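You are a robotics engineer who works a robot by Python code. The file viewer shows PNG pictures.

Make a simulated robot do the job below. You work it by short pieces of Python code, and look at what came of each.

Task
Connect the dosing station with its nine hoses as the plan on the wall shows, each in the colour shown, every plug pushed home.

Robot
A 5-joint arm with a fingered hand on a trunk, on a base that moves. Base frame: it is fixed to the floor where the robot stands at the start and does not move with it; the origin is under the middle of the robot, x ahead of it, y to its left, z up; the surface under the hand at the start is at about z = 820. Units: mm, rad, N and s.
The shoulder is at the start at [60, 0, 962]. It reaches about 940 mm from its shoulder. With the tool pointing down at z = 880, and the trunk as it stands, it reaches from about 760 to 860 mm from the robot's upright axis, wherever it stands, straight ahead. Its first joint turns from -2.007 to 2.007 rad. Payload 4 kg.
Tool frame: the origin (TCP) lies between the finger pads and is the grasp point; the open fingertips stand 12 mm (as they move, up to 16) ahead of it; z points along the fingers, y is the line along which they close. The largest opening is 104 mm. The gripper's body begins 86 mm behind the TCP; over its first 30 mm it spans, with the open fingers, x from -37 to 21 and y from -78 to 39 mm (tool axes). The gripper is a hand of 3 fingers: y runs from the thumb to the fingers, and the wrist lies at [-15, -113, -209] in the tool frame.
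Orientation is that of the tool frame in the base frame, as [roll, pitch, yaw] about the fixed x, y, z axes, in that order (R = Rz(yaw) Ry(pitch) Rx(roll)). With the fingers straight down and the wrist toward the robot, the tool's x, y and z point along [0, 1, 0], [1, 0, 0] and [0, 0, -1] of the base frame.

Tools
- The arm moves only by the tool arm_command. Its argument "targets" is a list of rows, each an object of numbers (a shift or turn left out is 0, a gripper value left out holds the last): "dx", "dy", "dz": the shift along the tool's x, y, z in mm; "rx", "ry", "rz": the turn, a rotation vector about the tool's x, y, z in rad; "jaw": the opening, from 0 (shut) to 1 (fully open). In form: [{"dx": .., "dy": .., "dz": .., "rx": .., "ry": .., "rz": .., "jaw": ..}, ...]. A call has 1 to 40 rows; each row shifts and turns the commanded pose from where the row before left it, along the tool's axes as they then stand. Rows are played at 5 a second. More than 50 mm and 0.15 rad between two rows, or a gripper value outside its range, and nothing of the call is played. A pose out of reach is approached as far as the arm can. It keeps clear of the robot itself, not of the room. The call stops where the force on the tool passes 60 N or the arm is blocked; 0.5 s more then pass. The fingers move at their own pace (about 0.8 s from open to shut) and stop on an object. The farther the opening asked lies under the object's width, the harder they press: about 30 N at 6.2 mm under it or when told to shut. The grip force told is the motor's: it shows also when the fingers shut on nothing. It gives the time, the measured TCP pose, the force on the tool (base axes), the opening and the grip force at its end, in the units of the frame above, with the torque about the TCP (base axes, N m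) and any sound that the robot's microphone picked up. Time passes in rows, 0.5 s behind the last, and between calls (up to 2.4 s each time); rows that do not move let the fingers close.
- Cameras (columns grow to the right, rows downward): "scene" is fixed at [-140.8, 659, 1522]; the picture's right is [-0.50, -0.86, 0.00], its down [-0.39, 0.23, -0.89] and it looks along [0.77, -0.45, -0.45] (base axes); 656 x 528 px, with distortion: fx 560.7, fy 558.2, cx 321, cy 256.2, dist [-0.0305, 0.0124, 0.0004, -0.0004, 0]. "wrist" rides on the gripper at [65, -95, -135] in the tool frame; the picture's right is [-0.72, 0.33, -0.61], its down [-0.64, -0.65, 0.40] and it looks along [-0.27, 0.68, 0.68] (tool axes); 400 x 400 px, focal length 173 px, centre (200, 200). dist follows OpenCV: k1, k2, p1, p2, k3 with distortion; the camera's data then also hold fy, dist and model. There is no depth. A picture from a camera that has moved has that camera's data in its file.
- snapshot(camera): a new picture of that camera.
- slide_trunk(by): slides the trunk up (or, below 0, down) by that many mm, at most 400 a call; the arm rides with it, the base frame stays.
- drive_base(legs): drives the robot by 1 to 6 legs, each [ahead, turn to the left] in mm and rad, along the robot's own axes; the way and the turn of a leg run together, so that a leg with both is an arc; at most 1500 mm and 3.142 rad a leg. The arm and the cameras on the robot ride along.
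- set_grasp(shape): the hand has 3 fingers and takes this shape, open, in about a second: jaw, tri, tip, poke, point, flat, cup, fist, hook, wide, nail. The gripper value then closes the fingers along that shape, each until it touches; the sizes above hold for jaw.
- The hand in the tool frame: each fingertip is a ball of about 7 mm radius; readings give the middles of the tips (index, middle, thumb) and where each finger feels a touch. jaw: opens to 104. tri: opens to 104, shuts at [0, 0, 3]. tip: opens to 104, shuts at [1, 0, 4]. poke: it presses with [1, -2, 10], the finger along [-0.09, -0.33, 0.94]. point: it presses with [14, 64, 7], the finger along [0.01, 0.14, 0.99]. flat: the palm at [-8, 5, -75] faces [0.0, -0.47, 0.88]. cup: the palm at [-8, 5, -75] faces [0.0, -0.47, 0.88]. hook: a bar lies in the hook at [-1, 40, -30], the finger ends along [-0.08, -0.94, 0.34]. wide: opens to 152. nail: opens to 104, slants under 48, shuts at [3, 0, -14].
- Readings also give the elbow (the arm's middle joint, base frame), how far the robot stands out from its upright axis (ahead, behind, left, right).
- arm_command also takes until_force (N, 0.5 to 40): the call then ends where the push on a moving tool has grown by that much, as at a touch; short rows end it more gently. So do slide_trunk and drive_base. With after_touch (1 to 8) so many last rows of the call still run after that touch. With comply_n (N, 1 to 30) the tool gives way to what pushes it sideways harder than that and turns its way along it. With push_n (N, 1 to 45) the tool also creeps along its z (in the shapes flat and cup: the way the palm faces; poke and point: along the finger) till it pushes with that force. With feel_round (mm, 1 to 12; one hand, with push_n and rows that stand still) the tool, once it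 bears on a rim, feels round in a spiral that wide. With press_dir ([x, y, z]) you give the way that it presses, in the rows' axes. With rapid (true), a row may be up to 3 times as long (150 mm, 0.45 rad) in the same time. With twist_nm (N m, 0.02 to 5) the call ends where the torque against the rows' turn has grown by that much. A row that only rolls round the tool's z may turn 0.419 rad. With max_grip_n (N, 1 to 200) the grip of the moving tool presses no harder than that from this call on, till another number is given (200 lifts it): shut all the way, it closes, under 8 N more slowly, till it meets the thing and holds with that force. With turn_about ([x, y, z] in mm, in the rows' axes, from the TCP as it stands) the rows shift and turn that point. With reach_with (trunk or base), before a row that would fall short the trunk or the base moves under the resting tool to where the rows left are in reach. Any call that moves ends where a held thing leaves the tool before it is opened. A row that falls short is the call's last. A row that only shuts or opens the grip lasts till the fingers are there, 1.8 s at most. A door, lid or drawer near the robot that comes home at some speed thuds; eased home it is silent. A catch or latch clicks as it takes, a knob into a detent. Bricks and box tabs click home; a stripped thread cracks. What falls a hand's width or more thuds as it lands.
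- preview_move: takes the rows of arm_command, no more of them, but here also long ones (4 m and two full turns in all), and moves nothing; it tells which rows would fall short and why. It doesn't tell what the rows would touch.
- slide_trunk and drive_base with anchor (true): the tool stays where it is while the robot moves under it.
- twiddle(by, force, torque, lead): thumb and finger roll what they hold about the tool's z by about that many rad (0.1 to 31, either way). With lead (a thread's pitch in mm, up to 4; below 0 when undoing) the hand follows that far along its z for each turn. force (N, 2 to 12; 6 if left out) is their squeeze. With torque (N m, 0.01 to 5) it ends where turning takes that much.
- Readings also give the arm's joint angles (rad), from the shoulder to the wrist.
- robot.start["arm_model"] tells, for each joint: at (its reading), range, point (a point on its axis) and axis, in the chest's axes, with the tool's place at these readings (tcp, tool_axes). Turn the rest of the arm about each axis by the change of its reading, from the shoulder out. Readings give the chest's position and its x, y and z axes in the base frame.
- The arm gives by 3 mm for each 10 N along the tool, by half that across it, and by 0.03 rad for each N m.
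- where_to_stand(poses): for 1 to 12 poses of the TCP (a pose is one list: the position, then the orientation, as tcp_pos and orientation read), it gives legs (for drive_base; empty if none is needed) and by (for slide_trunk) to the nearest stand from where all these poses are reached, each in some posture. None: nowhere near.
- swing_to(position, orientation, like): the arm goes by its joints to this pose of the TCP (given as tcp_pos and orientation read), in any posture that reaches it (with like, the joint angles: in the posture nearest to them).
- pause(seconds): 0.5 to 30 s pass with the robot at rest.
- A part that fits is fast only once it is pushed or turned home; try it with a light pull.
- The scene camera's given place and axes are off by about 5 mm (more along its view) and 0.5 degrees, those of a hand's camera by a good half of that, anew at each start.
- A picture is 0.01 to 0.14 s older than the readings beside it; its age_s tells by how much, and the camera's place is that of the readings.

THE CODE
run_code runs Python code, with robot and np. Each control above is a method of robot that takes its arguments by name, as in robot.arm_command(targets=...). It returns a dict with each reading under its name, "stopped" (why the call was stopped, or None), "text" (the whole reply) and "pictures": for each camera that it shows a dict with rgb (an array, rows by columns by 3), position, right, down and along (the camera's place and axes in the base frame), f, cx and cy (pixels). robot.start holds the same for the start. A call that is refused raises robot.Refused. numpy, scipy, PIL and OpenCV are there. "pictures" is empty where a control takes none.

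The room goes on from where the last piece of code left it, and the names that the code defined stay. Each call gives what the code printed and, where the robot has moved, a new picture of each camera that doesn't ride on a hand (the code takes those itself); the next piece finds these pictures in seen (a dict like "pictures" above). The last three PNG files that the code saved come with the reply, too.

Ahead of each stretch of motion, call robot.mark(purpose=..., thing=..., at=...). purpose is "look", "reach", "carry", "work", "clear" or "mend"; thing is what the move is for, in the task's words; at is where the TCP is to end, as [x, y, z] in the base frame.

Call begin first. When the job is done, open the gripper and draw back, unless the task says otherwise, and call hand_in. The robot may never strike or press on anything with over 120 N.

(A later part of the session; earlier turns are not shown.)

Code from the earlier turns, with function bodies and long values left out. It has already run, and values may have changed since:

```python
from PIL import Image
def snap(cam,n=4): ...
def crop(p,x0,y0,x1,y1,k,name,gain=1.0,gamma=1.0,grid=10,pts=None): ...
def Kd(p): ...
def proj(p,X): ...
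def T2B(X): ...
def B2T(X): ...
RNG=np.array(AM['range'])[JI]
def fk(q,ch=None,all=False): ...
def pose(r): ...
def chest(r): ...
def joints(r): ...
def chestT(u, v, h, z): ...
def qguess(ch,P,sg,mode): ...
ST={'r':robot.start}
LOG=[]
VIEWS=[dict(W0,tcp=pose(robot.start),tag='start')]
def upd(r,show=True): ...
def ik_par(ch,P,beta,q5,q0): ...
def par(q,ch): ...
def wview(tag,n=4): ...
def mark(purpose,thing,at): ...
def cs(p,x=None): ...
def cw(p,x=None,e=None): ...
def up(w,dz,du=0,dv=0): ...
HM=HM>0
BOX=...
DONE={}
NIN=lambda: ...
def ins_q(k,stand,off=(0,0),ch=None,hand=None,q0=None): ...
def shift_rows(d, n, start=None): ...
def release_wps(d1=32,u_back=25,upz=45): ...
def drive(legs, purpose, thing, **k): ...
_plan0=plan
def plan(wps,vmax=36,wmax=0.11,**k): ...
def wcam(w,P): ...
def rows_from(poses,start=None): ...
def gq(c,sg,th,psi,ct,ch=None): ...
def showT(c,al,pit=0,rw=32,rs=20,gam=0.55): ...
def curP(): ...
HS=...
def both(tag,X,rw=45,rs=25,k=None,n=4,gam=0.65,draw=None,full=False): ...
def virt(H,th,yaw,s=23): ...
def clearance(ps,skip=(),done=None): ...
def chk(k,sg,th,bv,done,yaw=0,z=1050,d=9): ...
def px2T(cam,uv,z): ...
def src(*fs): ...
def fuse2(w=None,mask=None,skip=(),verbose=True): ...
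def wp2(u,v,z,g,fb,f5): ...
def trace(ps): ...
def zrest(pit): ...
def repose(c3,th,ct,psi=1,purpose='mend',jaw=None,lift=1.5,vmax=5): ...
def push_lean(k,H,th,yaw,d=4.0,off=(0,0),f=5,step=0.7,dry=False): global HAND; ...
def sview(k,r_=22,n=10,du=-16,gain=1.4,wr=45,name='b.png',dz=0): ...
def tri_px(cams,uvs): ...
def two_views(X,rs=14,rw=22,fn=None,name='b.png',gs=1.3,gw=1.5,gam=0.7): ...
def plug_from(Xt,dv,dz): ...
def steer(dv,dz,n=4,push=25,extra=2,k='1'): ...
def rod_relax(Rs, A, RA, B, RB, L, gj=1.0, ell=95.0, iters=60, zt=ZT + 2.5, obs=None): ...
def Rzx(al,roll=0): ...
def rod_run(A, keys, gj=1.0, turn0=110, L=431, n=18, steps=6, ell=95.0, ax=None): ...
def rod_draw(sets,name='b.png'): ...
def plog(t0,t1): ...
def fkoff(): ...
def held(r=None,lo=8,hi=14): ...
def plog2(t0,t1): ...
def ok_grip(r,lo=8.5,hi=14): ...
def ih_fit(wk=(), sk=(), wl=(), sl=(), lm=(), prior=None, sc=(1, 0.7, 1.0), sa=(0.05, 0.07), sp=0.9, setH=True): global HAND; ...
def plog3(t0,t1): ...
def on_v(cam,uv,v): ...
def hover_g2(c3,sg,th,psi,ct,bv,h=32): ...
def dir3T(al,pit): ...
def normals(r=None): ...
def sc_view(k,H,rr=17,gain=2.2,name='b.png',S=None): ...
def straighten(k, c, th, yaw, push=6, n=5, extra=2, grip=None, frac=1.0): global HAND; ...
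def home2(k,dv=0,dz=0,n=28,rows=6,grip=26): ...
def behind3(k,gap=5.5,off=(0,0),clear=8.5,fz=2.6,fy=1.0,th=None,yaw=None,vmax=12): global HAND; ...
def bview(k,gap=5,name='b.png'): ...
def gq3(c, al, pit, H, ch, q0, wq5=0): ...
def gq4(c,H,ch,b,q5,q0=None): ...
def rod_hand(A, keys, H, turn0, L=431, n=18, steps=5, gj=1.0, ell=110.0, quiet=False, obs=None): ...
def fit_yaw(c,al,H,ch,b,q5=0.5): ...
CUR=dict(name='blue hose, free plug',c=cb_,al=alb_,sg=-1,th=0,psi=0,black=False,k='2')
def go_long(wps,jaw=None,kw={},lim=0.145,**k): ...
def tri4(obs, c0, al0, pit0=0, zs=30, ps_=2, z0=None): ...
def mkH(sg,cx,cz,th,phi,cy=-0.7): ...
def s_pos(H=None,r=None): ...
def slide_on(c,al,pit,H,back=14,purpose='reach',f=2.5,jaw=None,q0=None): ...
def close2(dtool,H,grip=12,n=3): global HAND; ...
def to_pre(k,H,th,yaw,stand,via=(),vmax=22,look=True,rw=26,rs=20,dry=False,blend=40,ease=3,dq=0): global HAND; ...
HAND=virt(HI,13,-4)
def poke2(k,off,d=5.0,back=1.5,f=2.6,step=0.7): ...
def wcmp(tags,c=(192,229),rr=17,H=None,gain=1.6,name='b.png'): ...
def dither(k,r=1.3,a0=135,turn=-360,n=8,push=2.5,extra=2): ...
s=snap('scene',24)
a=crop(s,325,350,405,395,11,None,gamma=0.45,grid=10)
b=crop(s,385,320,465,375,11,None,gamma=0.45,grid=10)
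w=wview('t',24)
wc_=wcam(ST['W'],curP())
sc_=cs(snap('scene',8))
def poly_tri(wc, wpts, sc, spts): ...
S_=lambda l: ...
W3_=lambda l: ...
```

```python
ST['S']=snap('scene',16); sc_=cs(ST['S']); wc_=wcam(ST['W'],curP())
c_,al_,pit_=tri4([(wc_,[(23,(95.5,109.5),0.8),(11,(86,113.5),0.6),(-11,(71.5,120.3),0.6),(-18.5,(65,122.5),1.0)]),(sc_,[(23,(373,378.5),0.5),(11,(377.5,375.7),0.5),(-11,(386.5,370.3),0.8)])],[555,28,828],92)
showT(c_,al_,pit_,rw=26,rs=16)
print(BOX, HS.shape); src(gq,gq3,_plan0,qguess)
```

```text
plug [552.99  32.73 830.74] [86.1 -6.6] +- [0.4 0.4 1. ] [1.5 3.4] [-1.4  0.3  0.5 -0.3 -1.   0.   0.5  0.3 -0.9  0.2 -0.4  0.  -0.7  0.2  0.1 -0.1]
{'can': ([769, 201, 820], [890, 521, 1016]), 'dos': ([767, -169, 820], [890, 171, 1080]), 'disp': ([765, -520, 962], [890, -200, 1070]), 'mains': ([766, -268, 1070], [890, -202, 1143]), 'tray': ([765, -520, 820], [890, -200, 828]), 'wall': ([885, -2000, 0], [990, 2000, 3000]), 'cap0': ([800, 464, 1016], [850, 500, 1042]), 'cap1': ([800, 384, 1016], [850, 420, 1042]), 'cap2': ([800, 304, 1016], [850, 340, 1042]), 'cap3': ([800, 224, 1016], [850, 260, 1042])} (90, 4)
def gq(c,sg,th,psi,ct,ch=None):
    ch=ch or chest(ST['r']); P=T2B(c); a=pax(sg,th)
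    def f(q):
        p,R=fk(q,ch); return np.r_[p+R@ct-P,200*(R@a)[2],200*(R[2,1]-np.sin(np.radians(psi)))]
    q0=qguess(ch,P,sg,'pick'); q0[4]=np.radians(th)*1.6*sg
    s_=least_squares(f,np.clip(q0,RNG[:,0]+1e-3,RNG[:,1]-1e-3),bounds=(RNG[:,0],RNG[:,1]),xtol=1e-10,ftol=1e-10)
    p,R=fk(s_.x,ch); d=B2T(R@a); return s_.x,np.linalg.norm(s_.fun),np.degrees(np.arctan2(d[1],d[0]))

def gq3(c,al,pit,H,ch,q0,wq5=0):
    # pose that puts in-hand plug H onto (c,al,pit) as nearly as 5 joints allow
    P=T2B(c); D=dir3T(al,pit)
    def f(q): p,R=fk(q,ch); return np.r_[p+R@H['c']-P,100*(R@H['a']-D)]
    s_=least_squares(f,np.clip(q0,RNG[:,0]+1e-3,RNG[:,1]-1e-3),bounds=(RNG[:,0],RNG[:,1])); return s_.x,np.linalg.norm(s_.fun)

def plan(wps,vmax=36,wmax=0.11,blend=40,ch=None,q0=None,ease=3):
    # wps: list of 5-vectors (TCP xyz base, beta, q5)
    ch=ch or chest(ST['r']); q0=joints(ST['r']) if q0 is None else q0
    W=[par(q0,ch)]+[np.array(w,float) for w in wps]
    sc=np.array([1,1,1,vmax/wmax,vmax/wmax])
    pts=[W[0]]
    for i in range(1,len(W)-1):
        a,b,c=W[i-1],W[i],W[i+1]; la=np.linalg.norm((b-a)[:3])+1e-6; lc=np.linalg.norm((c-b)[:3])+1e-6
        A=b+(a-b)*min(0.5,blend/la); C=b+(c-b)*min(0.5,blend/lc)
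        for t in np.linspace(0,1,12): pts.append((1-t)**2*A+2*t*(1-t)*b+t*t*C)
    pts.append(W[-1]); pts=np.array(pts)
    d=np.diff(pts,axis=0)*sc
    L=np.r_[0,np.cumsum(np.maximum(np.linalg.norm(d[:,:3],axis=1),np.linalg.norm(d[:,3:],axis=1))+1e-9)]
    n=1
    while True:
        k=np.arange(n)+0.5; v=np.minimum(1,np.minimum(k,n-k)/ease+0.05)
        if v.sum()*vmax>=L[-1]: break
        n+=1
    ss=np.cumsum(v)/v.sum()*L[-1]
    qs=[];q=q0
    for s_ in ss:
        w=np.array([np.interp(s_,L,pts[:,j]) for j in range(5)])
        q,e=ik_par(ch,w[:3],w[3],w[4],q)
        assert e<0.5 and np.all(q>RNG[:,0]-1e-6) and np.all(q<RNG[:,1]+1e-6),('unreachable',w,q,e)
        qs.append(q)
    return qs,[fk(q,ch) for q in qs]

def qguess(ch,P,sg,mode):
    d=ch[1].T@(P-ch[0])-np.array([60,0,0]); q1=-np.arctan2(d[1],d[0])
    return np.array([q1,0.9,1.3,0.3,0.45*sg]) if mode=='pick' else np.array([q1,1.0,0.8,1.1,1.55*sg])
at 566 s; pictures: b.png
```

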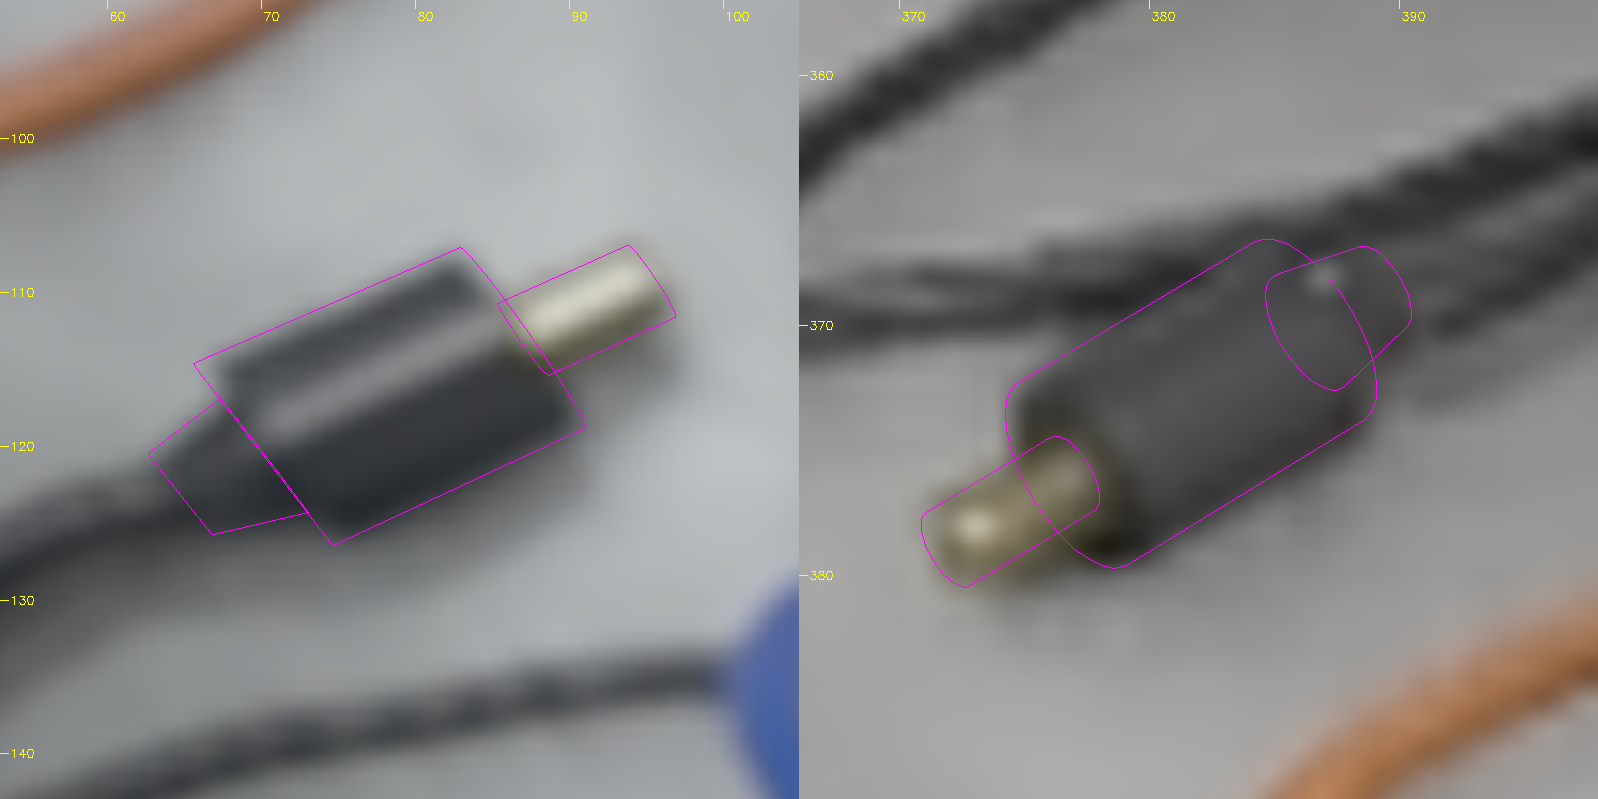

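```python
print(RNG.T)
c_=np.array([553,32.7,829.3]); al_=86.5
Hb_=mkH(-1,-1.7,5.2,6,-3)  # hand vertical-ish relative to a level axis; plug is nose-down by ~5 deg
for bv in (-100,-130,-160,-200):
    ch_=chestT(98,bv,90.3,1049)
    for b_ in (3.3,3.45,3.6):
        q,e,a,p,ro=fit_yaw(c_,al_,mkH(-1,-1.7,5.2,11,-3),ch_,b_,q5=-2.9)
        print(bv,b_,q.round(2),round(e,2),'al',round(a,1),'pit',round(p,1),'roll',round(ro,1),clearance([fk(q,ch_)]))
    chk('D',-1,14,bv,DONE,yaw=-3)
```

```text
[[-1.95 -0.31  0.03 -2.01 -3.  ]
 [ 1.95  2.71  2.57  2.01  3.  ]]
-100 3.3 [ 1.38  0.54  1.91  0.85 -3.02] 0.0 al 86.5 pit -9.3 roll 28.0 {}
-100 3.45 [ 1.38  0.63  1.76  1.06 -2.99] 0.0 al 86.5 pit -11.9 roll 19.5 {}
-100 3.6 [ 1.37  0.72  1.61  1.26 -2.95] 0.0 al 86.5 pit -15.0 roll 11.1 {}
D -1 [ 1.62  0.87  1.16  0.95 -1.81] roll 39 {'dos': (3.4, 1)}
-130 3.3 [ 1.31  0.56  1.88  0.86 -2.95] 0.0 al 86.5 pit -9.9 roll 28.1 {}
-130 3.45 [ 1.31  0.64  1.74  1.07 -2.92] 0.0 al 86.5 pit -13.1 roll 19.7 {}
-130 3.6 [ 1.3   0.74  1.58  1.28 -2.88] 0.0 al 86.5 pit -16.8 roll 11.5 {}
D -1 [ 1.58  0.86  1.17  0.94 -1.77] roll 38 {'dos': (3.4, 1)}
-160 3.3 [ 1.24  0.58  1.85  0.88 -2.88] 0.0 al 86.5 pit -10.5 roll 28.2 {}
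-160 3.45 [ 1.24  0.66  1.7   1.09 -2.85] 0.0 al 86.5 pit -14.2 roll 19.9 {}
-160 3.6 [ 1.24  0.76  1.54  1.29 -2.81] 0.0 al 86.5 pit -18.4 roll 11.9 {}
D -1 [ 1.53  0.87  1.17  0.95 -1.72] roll 38 {'dos': (3.4, 1)}
-200 3.3 [ 1.16  0.61  1.79  0.9  -2.8 ] 0.0 al 86.5 pit -11.2 roll 28.4 {}
-200 3.45 [ 1.16  0.7   1.64  1.12 -2.77] 0.0 al 86.5 pit -15.5 roll 20.3 {}
-200 3.6 [ 1.16  0.8   1.47  1.33 -2.72] 0.0 al 86.5 pit -20.4 roll 12.5 {}
D -1 [ 1.47  0.87  1.15  0.95 -1.66] roll 37 {'dos': (3.4, 1)}
at 566 s; pictures: none, as the robot has not moved
```

```python
print(HS[:14].round(0).tolist())
for l in LOG:
    try: p,R=pose(l)
    except Exception: continue
    pT=B2T(p)
    if pT[0]>735 and pT[2]<900 and pT[1]<170:
        c=clearance([(p,R)],done={}); a=R.T@NIN()
        print(l['t'],pT.round(0),'th',round(np.degrees(np.arcsin(a[2])),1),'phi',round(np.degrees(np.arcsin(a[1])),1),c.get('dos'),B2T(l['force']).round(1),B2T(l['wrist_torque']).round(2),l['width'])
```

```text
[[6.0, 13.0, 4.0, 7.0], [-11.0, 13.0, 4.0, 7.0], [7.0, 24.0, -14.0, 9.0], [-12.0, 24.0, -14.0, 9.0], [9.0, 38.0, -32.0, 10.0], [-13.0, 38.0, -32.0, 10.0], [12.0, 30.0, -72.0, 12.0], [-15.0, 30.0, -72.0, 13.0], [0.0, -13.0, 3.0, 8.0], [0.0, -26.0, -17.0, 10.0], [4.0, -33.0, -40.0, 12.0], [4.0, -25.0, -65.0, 19.0], [-8.0, -10.0, -100.0, 23.0], [-8.0, -30.0, -112.0, 24.0]]
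226.2 [740. 124. 881.] th 15.1 phi -3.2 (9.2, 1) [-1.3  0.9  0. ] [ 0.04 -0.01  0.  ] 10.7
227.2 [740. 125. 882.] th 15.1 phi -3.2 (8.5, 1) [-2.2  1.3 -0.2] [ 0.01  0.02 -0.02] 10.7
228.2 [740. 122. 879.] th 15.0 phi -3.0 (9.1, 1) [-2.8  0.7  0.7] [ 0.01 -0.03  0.  ] 10.4
229.8 [739. 125. 883.] th 14.8 phi -2.9 (9.3, 1) [-1.9 -1.  -0.4] [ 0.01  0.01 -0.06] 10.0
230.7 [737. 126. 883.] th 14.9 phi -2.9 (11.6, 1) [ 0.3  0.3 -0.2] [ 0.01 -0.03  0.  ] 10.0
232.6 [742. 126. 884.] th 14.9 phi -2.9 (6.7, 1) [-1.1 -0.4  0.8] [-0.04 -0.01  0.  ] 10.9
234.1 [744. 126. 883.] th 14.9 phi -2.9 (4.7, 1) [2.2 0.3 0.2] [-0.03 -0.03 -0.03] 10.8
235.6 [749. 125. 882.] th 14.8 phi -3.2 (-0.0, 1) [-7.3  1.6 -0.7] [-0.01  0.03 -0.01] 10.8
333.3 [740.  55. 883.] th 15.7 phi -2.3 (8.4, 1) [-0.9 -0.9 -0.4] [ 0.05  0.03 -0.01] 5.3
336.3 [742.  57. 880.] th 15.7 phi -2.3 (6.9, 1) [ 0.3 -0.2 -0.8] [ 0.03 -0.01 -0.03] 5.3
337.9 [745.  57. 881.] th 15.8 phi -2.4 (3.2, 1) [-3.7 -0.4 -2.2] [ 0.    0.03 -0.01] 5.1
339.4 [748.  55. 881.] th 15.7 phi -2.3 (0.7, 1) [-6.3  0.9 -1.9] [-0.01  0.   -0.04] 5.3
at 566 s; pictures: none, as the robot has not moved
```

```python
ch_=chestT(98,-110,90.3,1049)
print(HS[14:].round(0).astype(int).tolist())
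for th in (0,3,5,7,9,11,13):
    H_=mkH(-1,-1.7,4.5,th,-3); q=ins_q('D',-12,ch=ch_,hand=H_); p,R=fk(q,ch_); X=B2T(p+HS[:,:3]@R.T)
    d=767-X[:,0]-HS[:,3]; ok=X[:,2]-HS[:,3]<1080; idx=np.argsort(np.where(ok,d,99))[:5]
    print(th,B2T(p).round(0),q.round(2),[(int(i),round(d[i],1),int(X[i,2])) for i in idx])
```

```text
[[-8, 15, -88, 21], [-15, -113, -209, 42], [67, -101, -141, 15], [40, -92, -146, 8], [15, -86, -173, 3], [14, -80, -178, 3], [11, -74, -182, 3], [6, -69, -186, 3], [0, -66, -189, 3], [-7, -63, -191, 3], [-15, -62, -191, 3], [-23, -63, -191, 3], [-30, -66, -189, 3], [-36, -69, -186, 3], [-41, -74, -182, 3], [-44, -80, -178, 3], [-45, -86, -173, 3], [-44, -93, -169, 3], [-41, -98, -164, 3], [-36, -103, -161, 3], [-30, -107, -158, 3], [-23, -110, -156, 3], [-15, -110, -155, 3], [-7, -110, -156, 3], [0, -107, -158, 3], [6, -103, -161, 3], [11, -98, -164, 3], [14, -93, -169, 3], [15, -65, -145, 3], [14, -59, -150, 3], [11, -53, -154, 3], [6, -48, -158, 3], [0, -45, -161, 3], [-7, -42, -163, 3], [-15, -41, -163, 3], [-23, -42, -163, 3], [-30, -45, -161, 3], [-36, -48, -158, 3], [-41, -53, -154, 3], [-44, -59, -150, 3], [-45, -65, -145, 3], [-44, -72, -141, 3], [-41, -77, -136, 3], [-36, -82, -133, 3], [-30, -86, -130, 3], [-23, -89, -128, 3], [-15, -89, -127, 3], [-7, -89, -128, 3], [0, -86, -130, 3], [6, -82, -133, 3], [11, -77, -136, 3], [14, -72, -141, 3], [9, -56, -132, 3], [8, -51, -136, 3], [6, -46, -140, 3], [2, -42, -143, 3], [-3, -39, -145, 3], [-9, -37, -146, 3], [-15, -37, -147, 3], [-21, -37, -146, 3], [-27, -39, -145, 3], [-32, -42, -143, 3], [-36, -46, -140, 3], [-38, -51, -136, 3], [-39, -56, -132, 3], [-38, -61, -129, 3], [-36, -65, -125, 3], [-32, -69, -122, 3], [-27, -72, -120, 3], [-21, -74, -119, 3], [-15, -75, -118, 3], [-9, -74, -119, 3],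 [-3, -72, -120, 3], [2, -69, -122, 3], [6, -65, -125, 3], [8, -61, -129, 3]]
0 [ 751. -114.  884.] [ 1.62  1.12  0.68  1.37 -1.65] [(15, np.float64(-47.3), 1118), (30, np.float64(-37.0), 1072), (31, np.float64(-36.3), 1072), (54, np.float64(-35.9), 1037), (29, np.float64(-35.7), 1072)]
3 [ 751. -114.  884.] [ 1.62  1.05  0.81  1.27 -1.68] [(15, np.float64(-36.2), 1118), (54, np.float64(-28.0), 1039), (30, np.float64(-27.7), 1074), (55, np.float64(-27.5), 1039), (31, np.float64(-27.2), 1074)]
5 [ 751. -114.  884.] [ 1.62  1.02  0.88  1.21 -1.7 ] [(15, np.float64(-28.7), 1118), (54, np.float64(-22.7), 1040), (55, np.float64(-22.4), 1040), (30, np.float64(-21.4), 1075), (31, np.float64(-21.0), 1075)]
7 [ 751. -114.  883.] [ 1.62  0.98  0.94  1.15 -1.72] [(15, np.float64(-21.3), 1118), (54, np.float64(-17.4), 1041), (55, np.float64(-17.2), 1041), (53, np.float64(-15.5), 1040), (30, np.float64(-15.1), 1076)]
9 [ 751. -114.  883.] [ 1.62  0.95  1.    1.1  -1.74] [(15, np.float64(-13.8), 1118), (54, np.float64(-12.0), 1041), (55, np.float64(-12.0), 1041), (53, np.float64(-10.0), 1041), (56, np.float64(-10.0), 1041)]
11 [ 750. -114.  883.] [ 1.62  0.93  1.05  1.04 -1.76] [(55, np.float64(-6.8), 1042), (54, np.float64(-6.6), 1042), (15, np.float64(-6.4), 1117), (56, np.float64(-4.9), 1042), (53, np.float64(-4.4), 1041)]
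13 [ 750. -114.  883.] [ 1.62  0.9   1.1   0.99 -1.79] [(55, np.float64(-1.5), 1042), (1, np.float64(-1.4), 873), (54, np.float64(-1.2), 1042), (56, np.float64(0.2), 1042), (3, np.float64(0.3), 880)]
at 566 s; pictures: none, as the robot has not moved
```

```python
ch_=chest(ST['r'])
for bv in (66,90,120):
    ch_=chestT(97,bv,90.5,1049)
    for b_ in (3.55,3.65,3.75):
        q,e,a,p,ro=fit_yaw(c_,al_,mkH(-1,-1.7,5.2,11,-3),ch_,b_,q5=2.9)
        print(bv,b_,q.round(2),round(e,2),'al',round(a,1),'pit',round(p,1),'roll',round(ro,1),clearance([fk(q,ch_)]))
for l in LOG:
    if 536<l['t']<548: p,R=pose(l); print(l['t'],B2T(p).round(1),joints(l),l['width'],'roll',round(np.degrees(np.arcsin(-R[2,1])),1),l['fingertips'],l.get('touch'))
```

```text
66 3.55 [1.77 0.69 1.66 1.2  2.89] 0.0 al 86.5 pit -4.2 roll 14.2 {}
66 3.65 [1.77 0.76 1.56 1.34 2.9 ] 0.0 al 86.5 pit -3.7 roll 8.5 {}
66 3.75 [1.77 0.83 1.45 1.47 2.91] 0.0 al 86.5 pit -3.2 roll 2.9 {}
90 3.55 [1.83 0.7  1.64 1.21 2.83] 0.0 al 86.5 pit -2.9 roll 14.5 {}
90 3.65 [1.83 0.77 1.53 1.35 2.83] 0.0 al 86.5 pit -1.9 roll 8.9 {}
90 3.75 [1.83 0.84 1.42 1.48 2.84] 0.0 al 86.5 pit -1.0 roll 3.3 {}
120 3.55 [1.9  0.72 1.6  1.23 2.76] 0.0 al 86.5 pit -1.3 roll 15.0 {}
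120 3.65 [1.9  0.79 1.49 1.37 2.76] 0.0 al 86.5 pit 0.2 roll 9.5 {}
120 3.75 [1.9  0.86 1.38 1.5  2.76] 0.0 al 86.5 pit 1.7 roll 4.1 {}
537.5 [689.2 583.7 845.6] [ 1.42  0.82  1.36  1.02 -2.66] 26.1 roll 33.8 [[6.0, 19.1, 4.0], [-10.4, 20.5, 3.6], [0.4, -22.4, 3.3]] None
539.6 [709.9 577.3 820.2] [ 1.44  0.98  1.14  1.18 -2.69] 26.1 roll 29.0 [[6.0, 19.1, 4.0], [-10.4, 20.5, 3.6], [0.4, -22.4, 3.3]] None
541.2 [710.1 578.3 818.6] [ 1.44  0.98  1.13  1.18 -2.69] 13.6 roll 29.0 [[5.4, 13.0, 4.6], [-11.6, 12.6, 4.0], [0.0, -13.8, 2.4]] [[5.3, 8.0, 3.2], [-10.5, 7.7, 3.5], [-0.1, -9.5, 3.0]]
544.3 [566.4 449.6 985.6] [ 1.65  0.07  2.17  0.46 -2.32] 12.0 roll 50.9 [[5.4, 13.0, 4.6], [-10.2, 12.6, 4.4], [0.1, -14.7, 2.9]] [[6.9, 8.3, 4.5], [-10.4, 6.9, 4.4], [-0.1, -8.9, 2.8]]
546.8 [569.6  55.8 985.5] [ 1.65  0.07  2.17  0.46 -2.33] 11.9 roll 50.9 [[5.4, 13.0, 4.6], [-10.2, 12.6, 4.4], [0.8, -14.6, 3.3]] [[7.0, 7.3, 4.0], [-9.9, 6.7, 4.2], [-0.2, -9.1, 2.9]]
at 566 s; pictures: none, as the robot has not moved
```

```python
def dens(P,n=8):
    P=np.array(P,float); return np.vstack([np.linspace(P[i],P[i+1],n) for i in range(len(P)-1)])
LOOPS={'blue':dens([(740,52,966),(700,51,963),(654,41,947),(620,38,922),(602,44,901),(606,70,880),(630,110,865),(652,142,859),(683,202,885)]),
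'yellow':dens([(740,52,880),(698,53,872),(649,67,864),(613,92,862),(597,127,858),(609,201,856),(640,247,862),(675,300,882)]),
'red':dens([(740,122,966),(700,135,960),(675,180,945),(675,300,915),(690,430,895)])}
def loop_clear(ps):
    out={}
    for k,L in LOOPS.items():
        best=(999,)
        for j,(p,R) in enumerate(ps):
            X=B2T(p+HS[:,:3]@R.T); d=np.linalg.norm(X[:,None]-L[None],axis=2).min(1)-HS[:,3]-2.5; i=int(d.argmin())
            if d[i]<best[0]: best=(round(float(d[i]),1),i,j)
        if best[0]<30: out[k]=best
    return out
ch_=chest(ST['r']); Hg_=mkH(-1,-1.7,5.2,11,-3)
for b_ in (3.55,3.6,3.65):
    q,e,a,p,ro=fit_yaw(c_,al_,Hg_,ch_,b_,q5=2.9); print(b_,ro,loop_clear([fk(q,ch_)]))
q,e,a,p,ro=fit_yaw(c_,al_,Hg_,ch_,3.6,q5=2.9); g_=par(q,ch_); R_=fk(q,ch_)[1]
gh_=g_+np.r_[-R_[:,2]*30,0,0]; gh_=up(gh_,0,-6)
w1_,w2_=release_wps(18,42,22)
more_=[wp2(600,40,1030,gh_,0.3,0.3),wp2(520,35,1000,gh_,0.8,0.85),up(gh_,45,-22),gh_]
qs,ps=plan([w1_,w2_]+more_,vmax=26,wmax=0.14,blend=20,ease=2); print(len(ps),clearance(ps[3:]),loop_clear(ps[4:]),B2T(gh_[:3]))
```

```text
3.55 14.319598616803985 {'blue': (26.7, 10, 0)}
3.6 11.491446423536999 {'blue': (24.5, 11, 0)}
3.65 8.659368097205675 {'blue': (21.9, 11, 0)}
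51 {'plug 2': (22.8, 1)} {'blue': (28.5, 1, 0)} [539.42  27.13 863.27]
at 566 s; pictures: none, as the robot has not moved
```

```python
def release_to(more,jaw=0.25,back=12,d1=18,u_back=42,upz=22,vmax=26,wmax=0.2,thing='black hose',purpose='reach',jaw2=None,dry=False):
    rows=shift_rows(-NIN()*back,2); rows[1]['jaw']=jaw
    wps=release_wps(d1,u_back,upz)+list(more); qs,ps=_plan0(wps,vmax=vmax,wmax=wmax,blend=20,ease=2)
    rr=rows_from(ps); mw=max(np.linalg.norm([r['rx'],r['ry'],r['rz']]) for r in rr)
    if jaw2: rr[min(8,len(rr)-1)]['jaw']=jaw2
    rows=rows+[{}]+rr; print(clearance(ps[3:],skip=DONE),loop_clear(ps[3:]),len(rows),round(mw,2),B2T(ps[-1][0])); assert len(rows)<=40
    assert 'every row' in robot.preview_move(targets=rows)['text']
    if dry: return
    mark(purpose,thing,ps[-1][0]); kw=dict(rapid=True) if mw>0.148 else {}
    r=upd(robot.arm_command(targets=rows,max_grip_n=18,**kw)); print('  err',B2T(pose(r)[0]-ps[-1][0])); return r
gh_=up(gh_,0,0,0)
# the rows before the path shift the start by 12 mm, so aim 12 mm farther
sh_=lambda w:np.array(w)+np.r_[NIN()*12,0,0]
release_to([sh_(w) for w in more_],wmax=0.21,dry=True)
```

```text
{} {'blue': (22.6, 10, 25)} 32 0.23 [551.42  27.06 863.27]
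at 566 s; pictures: scene
```

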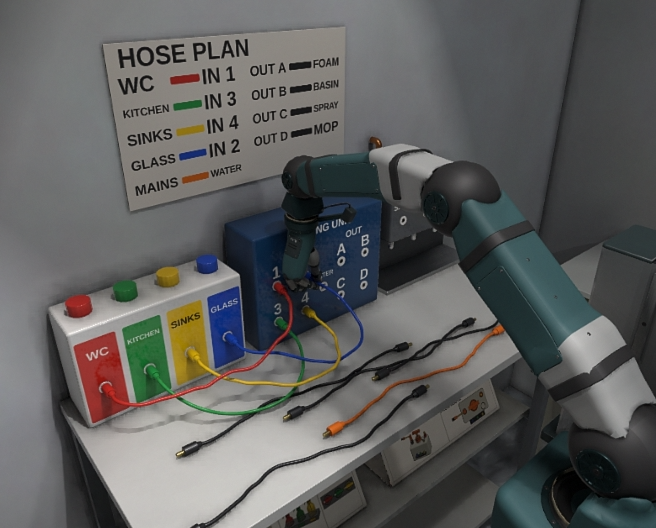

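```python
CUR.update(name='black hose for OUT D, first plug',c=c_,al=al_,sg=-1,k='D',black=True)
r=release_to([sh_(w) for w in more_[:-1]]+[up(more_[-1],0,8)],wmax=0.21,thing=CUR['name'])
both('hover',T2B(c_),n=8); fuse2(mask=HM); showT(c_,al_,-5)
```

```text
{} {'blue': (25.5, 10, 25)} 32 0.23 [547.42  27.13 863.27]
t 572.6 stop None tcpT [546.3   24.01 861.3 ] F_T [0.13 0.18 0.5 ] Tq [ 0.04 -0.03  0.04] w 26.1 gf 0.0 tips [[5.6, 19.8, 4.1], [-10.8, 20.0, 3.6], [0.4, -20.8, 3.5]] q [1.79 0.65 1.65 1.29 2.9 ] base [96.8  65.77] 90.5 cz 1049.8 {"joints allow a turn about the tool's z of": [0.0, 0.0]}
  err [-1.11 -3.12 -1.97]
fuse [] shift [0. 0. 0.] res/sg [] vs reading [-0.69  0.35 -0.  ] []
at 573 s; pictures: scene, b.png
```

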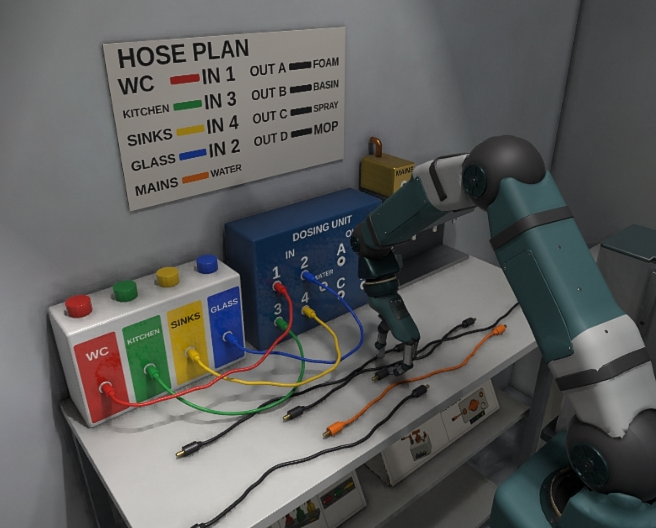

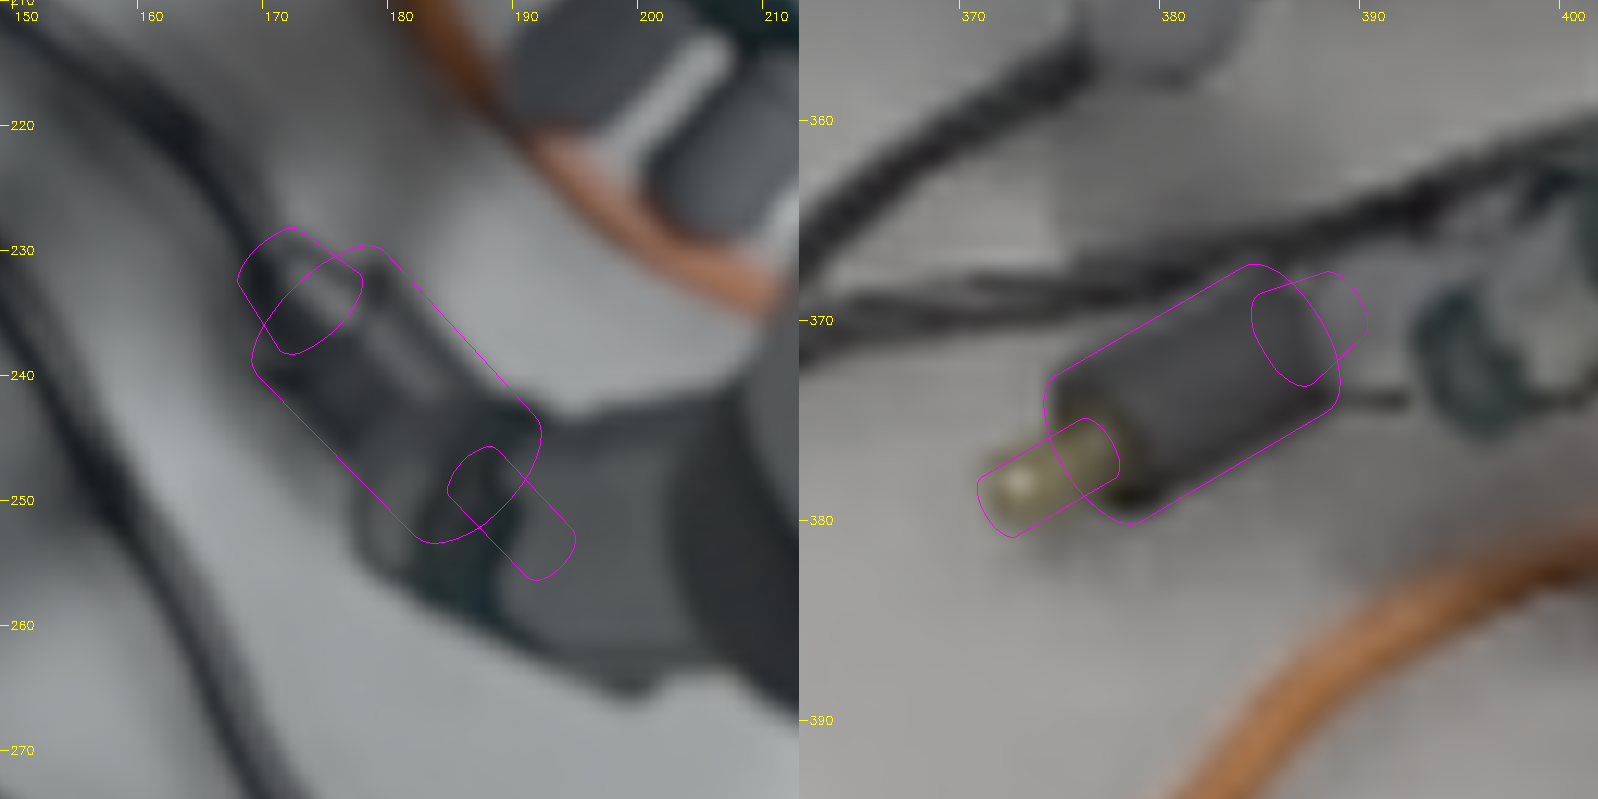

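```python
def slide_g(c,al,H,b,q5,back=14,f=2.5,jaw=None,purpose='reach',dry=False):
    ch=chest(ST['r']); q,e,a,p,ro=fit_yaw(np.array(c)-fkoff(),al,H,ch,b,q5); g=par(q,ch); R=fk(q,ch)[1]; print(q.round(2),'al',round(a,1),'pit',round(p,1),'roll',round(ro,1))
    bk=lambda d:g+np.r_[-R[:,2]*d,0,0]; qs,ps=plan([bk(back),bk(3)],vmax=11,wmax=0.05,blend=6,ease=1.8)
    for z in (1.2,0): ps.append(fk(ik_par(ch,bk(z)[:3],g[3],g[4],qs[-1])[0],ch))
    rows=rows_from(ps); print(clearance(ps),loop_clear(ps))
    if dry: return
    if jaw: rows[0]['jaw']=jaw
    mark(purpose,CUR['name'],g[:3]); r=upd(robot.arm_command(targets=rows,until_force=f)); both('down',T2B(c),n=8); p,R=fuse2(mask=HM); print('plug in tool',R.T@(T2B(c)-p),'want',H['c']); return r
Hg_=mkH(-1,-1.7,4.8,11,-3); c_=np.array([552.8,32.7,829.5])
r=slide_g(c_,86.5,Hg_,3.69,2.9,jaw=0.24); showT(c_,86.5,-5)
```

```text
[1.77 0.78 1.53 1.38 2.9 ] al 86.5 pit -3.6 roll 6.2
{} {'blue': (19.1, 11, 6)}
t 574.6 stop None tcpT [552.12  31.5  835.  ] F_T [-0.56 -0.32 -0.1 ] Tq [-0.01  0.    0.03] w 24.6 gf 0.1 tips [[5.4, 19.7, 3.2], [-10.6, 19.4, 4.3], [0.3, -19.9, 3.2]] q [1.77 0.77 1.53 1.38 2.9 ] base [96.8  65.77] 90.5 cz 1049.8 {"joints allow a turn about the tool's z of": [0.0, 0.0]}
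fuse [] shift [0. 0. 0.] res/sg [] vs reading [-0.22 -0.41  0.39] []
plug in tool [-0.85 -0.24  6.1 ] want [-1.7 -0.7  4.8]
at 575 s; pictures: scene, b.png
```

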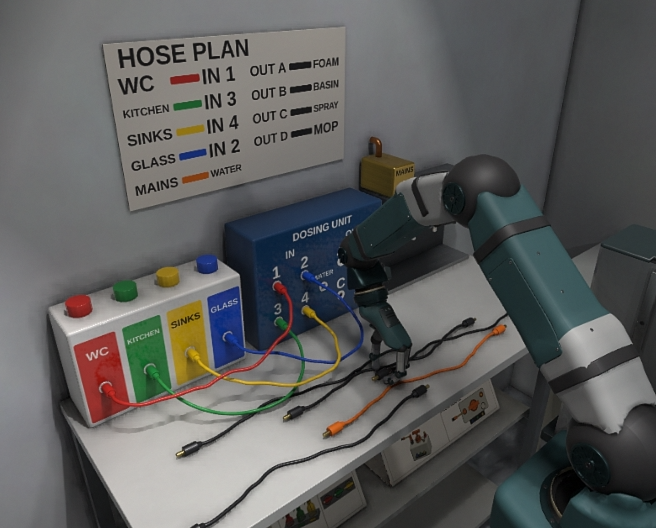

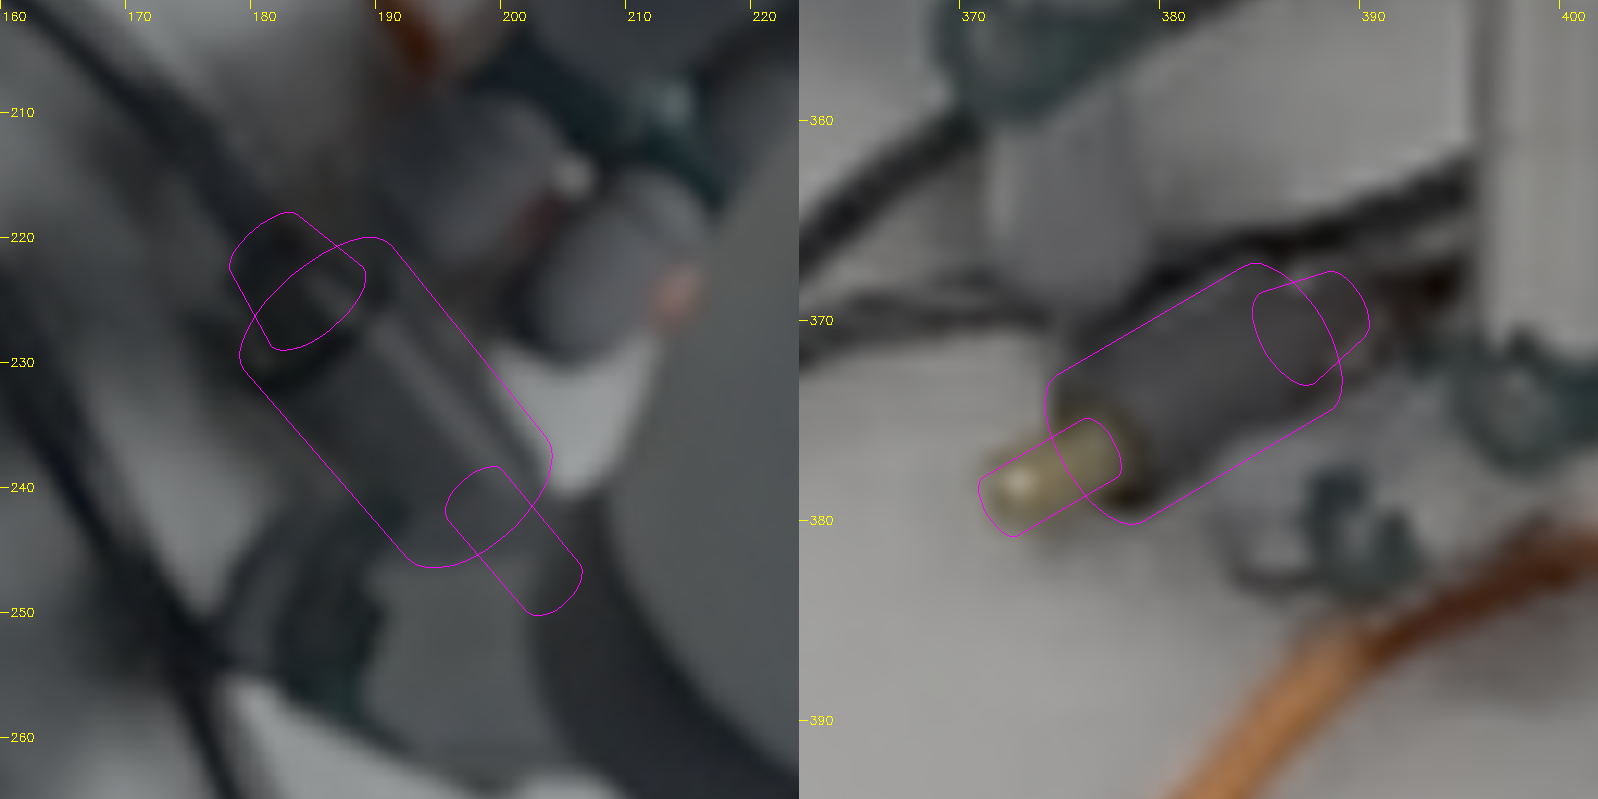

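```python
p,R=curP(); H_=dict(c=R.T@(T2B(c_)-p)+[-0.4,0,0],a=R.T@dir3T(86.5,-5)); print(H_)
r=close2([0.6,0,1.2],H_,grip=12); s_pos(); both('closed',T2B(c_),n=8); fuse2(mask=HM); showT(c_,86.5,-5); print(held())
```

```text
{'c': array([-1.25, -0.24,  6.1 ]), 'a': array([-0.97, -0.05,  0.22])}
t 576.5 stop None tcpT [552.06  29.79 835.6 ] F_T [-0.4   0.67  0.8 ] Tq [-0.03 -0.01 -0.01] w 11.7 gf 11.6 tips [[6.2, 11.5, 4.1], [-10.2, 11.0, 3.2], [0.3, -14.3, 3.6]] q [1.77 0.78 1.53 1.38 2.9 ] base [96.8  65.77] 90.5 cz 1049.8 {'mean force': [0.2, -0.26, 0.97], 'touch': [[6.5, 7.3, 3.6], [-10.0, 7.2, 5.2], [0.4, -9.3, 3.3]], "joints allow a turn about the tool's z of": [0.0, 0.0]}
normals [[0.3, -4.2, -0.5], [0.2, -3.8, 2.0], [0.1, 5.0, -0.3]]
s index/middle/thumb [-8.6  7.2 -1.6] off z [ 1.1 -3.3 -0.9] radial [11.3 12.1 14.2]
fuse [] shift [0. 0. 0.] res/sg [] vs reading [-0.06  0.35 -0.27] []
True
at 577 s; pictures: scene, b.png
```

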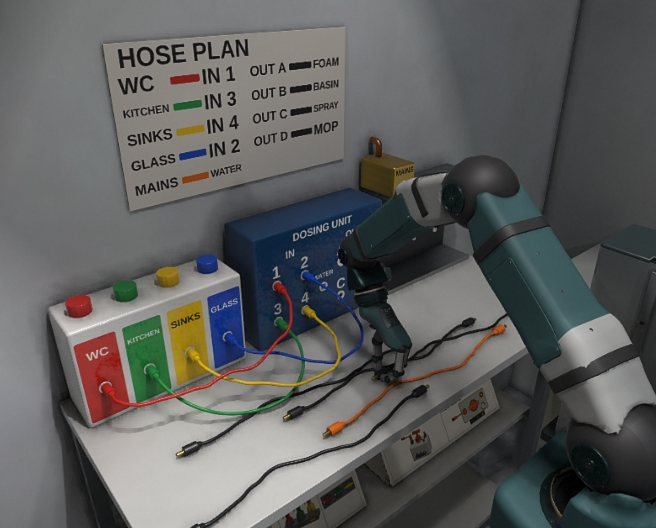

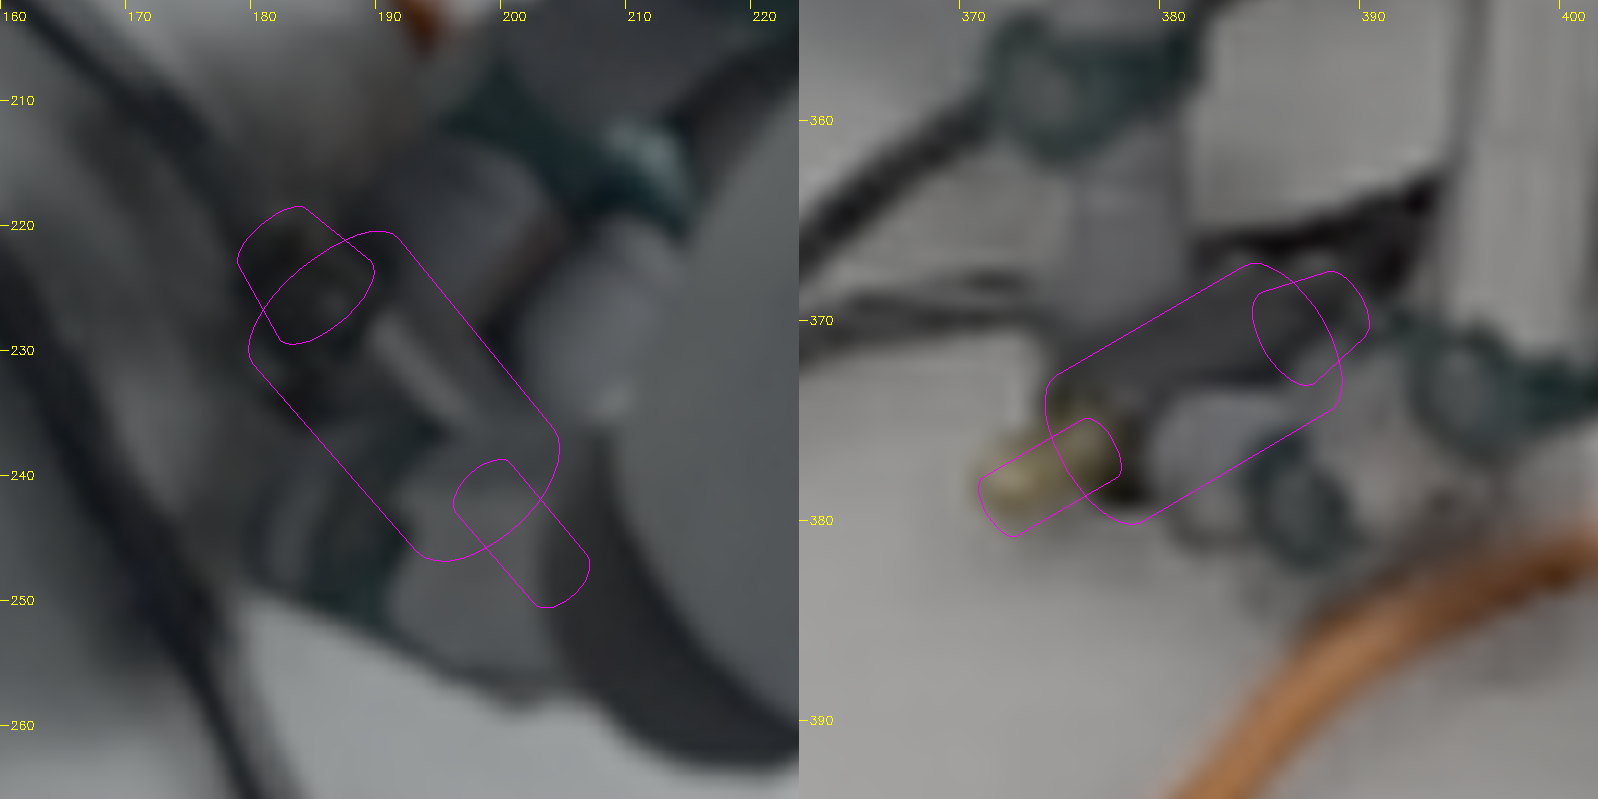

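```python
HI=dict(HAND); print(HI)
chk('D',-1,14,66,DONE,yaw=-3)
ch_=chest(ST['r']); Hv_=virt(HI,14,-3); q=ins_q('D',45,hand=Hv_); g_=par(q,ch_); print(q.round(2),B2T(g_[:3]))
g0_=par(joints(ST['r']),ch_)
wp_=[up(g0_,45,-8,0),wp2(525,-40,1010,g_,0.35,0.1),wp2(530,-150,1085,g_,0.6,0.35),wp2(550,-200,1090,g_,0.8,0.68),wp2(610,-150,1010,g_,1,0.95),up(g_,10,-25),g_]
qs,ps=_plan0(wp_,vmax=22,wmax=0.135,blend=45,ease=3); print(len(ps),clearance(ps),loop_clear(ps)); trace(ps[::2])
```

```text
{'c': array([-1.85, -0.24,  4.9 ]), 'a': array([-0.97, -0.05,  0.22])}
D -1 [ 1.87  0.97  0.97  1.03 -2.06] roll 41 {'dos': (3.4, 1)}
[ 1.9   0.8   1.3   0.87 -2.08] [ 692.98 -114.54  883.2 ]
Traceback (most recent call last):
  File "code399", line 6, in <module>
    qs,ps=_plan0(wp_,vmax=22,wmax=0.135,blend=45,ease=3); print(len(ps),clearance(ps),loop_clear(ps)); trace(ps[::2])
          ~~~~~~^^^^^^^^^^^^^^^^^^^^^^^^^^^^^^^^^^^^^^^^
  File "code8", line 45, in plan
    assert e<0.5 and np.all(q>RNG[:,0]-1e-6) and np.all(q<RNG[:,1]+1e-6),('unreachable',w,q,e)
           ^^^^^^^^^^^^^^^^^^^^^^^^^^^^^^^^^^^^^^^^^^^^^^^^^^^^^^^^^^^^^
AssertionError: ('unreachable', array([ 527.31,   38.94, 1004.46,    3.45,    2.35]), array([1.98, 0.37, 1.63, 1.45, 2.35]), np.float64(2.6812987050722663e-13))
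at 577 s; pictures: none, as the robot has not moved
```

```python
g0_=par(joints(ST['r']),ch_)
wp_=[up(g0_,45,-8,0),np.r_[T2B([528,-55,1040]),3.35,2.05]]
qs,ps=_plan0(wp_,vmax=24,wmax=0.12,blend=35,ease=3); print(len(ps),clearance(ps),loop_clear(ps),qs[-1]); trace(ps[::2])
mark('carry',CUR['name']+' to D',wp_[-1][:3]); r=go_long(wp_,vmax=24,wmax=0.12,blend=35,ease=3); normals(); assert held()
r=drive([[-115,0]],'carry',CUR['name']+' to D'); normals()
```

```text
Traceback (most recent call last):
  File "code400", line 3, in <module>
    qs,ps=_plan0(wp_,vmax=24,wmax=0.12,blend=35,ease=3); print(len(ps),clearance(ps),loop_clear(ps),qs[-1]); trace(ps[::2])
          ~~~~~~^^^^^^^^^^^^^^^^^^^^^^^^^^^^^^^^^^^^^^^
  File "code8", line 45, in plan
    assert e<0.5 and np.all(q>RNG[:,0]-1e-6) and np.all(q<RNG[:,1]+1e-6),('unreachable',w,q,e)
           ^^^^^^^^^^^^^^^^^^^^^^^^^^^^^^^^^^^^^^^^^^^^^^^^^^^^^^^^^^^^^
AssertionError: ('unreachable', array([ 530.9 ,   43.72, 1008.11,    3.42,    2.22]), array([1.98, 0.36, 1.63, 1.43, 2.22]), np.float64(2.878355914579216e-13))
at 577 s; pictures: none, as the robot has not moved
```

```python
wp_=[up(g0_,45,-8,0),np.r_[T2B([528,-15,1040]),3.35,1.9]]
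qs,ps=_plan0(wp_,vmax=24,wmax=0.12,blend=35,ease=3); print(len(ps),clearance(ps),loop_clear(ps),qs[-1]); trace(ps[::2])
mark('carry',CUR['name']+' to D',wp_[-1][:3]); r=go_long(wp_,vmax=24,wmax=0.12,blend=35,ease=3); normals(); assert held()
s1_=snap('scene',2); crop(s1_,300,150,600,440,3,'a.png')
```

```text
Traceback (most recent call last):
  File "code401", line 2, in <module>
    qs,ps=_plan0(wp_,vmax=24,wmax=0.12,blend=35,ease=3); print(len(ps),clearance(ps),loop_clear(ps),qs[-1]); trace(ps[::2])
          ~~~~~~^^^^^^^^^^^^^^^^^^^^^^^^^^^^^^^^^^^^^^^
  File "code8", line 45, in plan
    assert e<0.5 and np.all(q>RNG[:,0]-1e-6) and np.all(q<RNG[:,1]+1e-6),('unreachable',w,q,e)
           ^^^^^^^^^^^^^^^^^^^^^^^^^^^^^^^^^^^^^^^^^^^^^^^^^^^^^^^^^^^^^
AssertionError: ('unreachable', array([ 524.3 ,   67.03, 1036.36,    3.36,    1.92]), array([1.96, 0.28, 1.66, 1.42, 1.92]), np.float64(6.386984823121859e-13))
at 577 s; pictures: none, as the robot has not moved
```

```python
wp_=[up(g0_,45,-8,0),np.r_[T2B([528,10,1030]),3.35,1.95]]
qs,ps=_plan0(wp_,vmax=24,wmax=0.12,blend=35,ease=3); print(len(ps),clearance(ps),loop_clear(ps),qs[-1]); trace(ps[::2])
mark('carry',CUR['name']+' to D',wp_[-1][:3]); r=go_long(wp_,vmax=24,wmax=0.12,blend=35,ease=3); normals(); assert held()
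s1_=snap('scene',2); crop(s1_,300,150,600,440,3,'a.png')
```

```text
13 {} {'blue': (19.0, 10, 1)} [1.9  0.26 1.71 1.38 1.95]
[[552, 30, 840, 86, -5], [546, 30, 873, 87, -4], [541, 26, 915, 95, 0], [537, 21, 949, 105, 3], [533, 16, 984, 116, 4], [529, 12, 1017, 126, 3], [528, 10, 1030, 130, 2]]
13 {}
t 577.8 stop stopped in row 5: the held thing left the tool; the commanded pose is now the measured one tcpT [546.93  30.69 866.3 ] F_T [-0.02 -0.1  -0.1 ] Tq [-0.   -0.02 -0.01] w 0.0 gf 5.1 tips [[6.1, 6.4, 4.8], [-11.3, 4.0, 4.1], [-0.4, -7.1, 3.6]] q [1.77 0.71 1.55 1.42 2.88] base [96.8  65.77] 90.5 cz 1049.8 {"joints allow a turn about the tool's z of": [0.0, 0.0], 'stopped in row 5': 'the held thing left the tool; the commanded pose is now the measured one'}
  err [  18.93   20.69 -163.7 ]
Traceback (most recent call last):
  File "code402", line 3, in <module>
    mark('carry',CUR['name']+' to D',wp_[-1][:3]); r=go_long(wp_,vmax=24,wmax=0.12,blend=35,ease=3); normals(); assert held()
                                                     ~~~~~~~^^^^^^^^^^^^^^^^^^^^^^^^^^^^^^^^^^^^^^^
  File "code363", line 14, in go_long
    if r['stopped']: raise Halt(r['stopped'])
                     ^^^^^^^^^^^^^^^^^^^^^^^^
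Halt: stopped in row 5: the held thing left the tool; the commanded pose is now the measured one
at 578 s; pictures: scene
```

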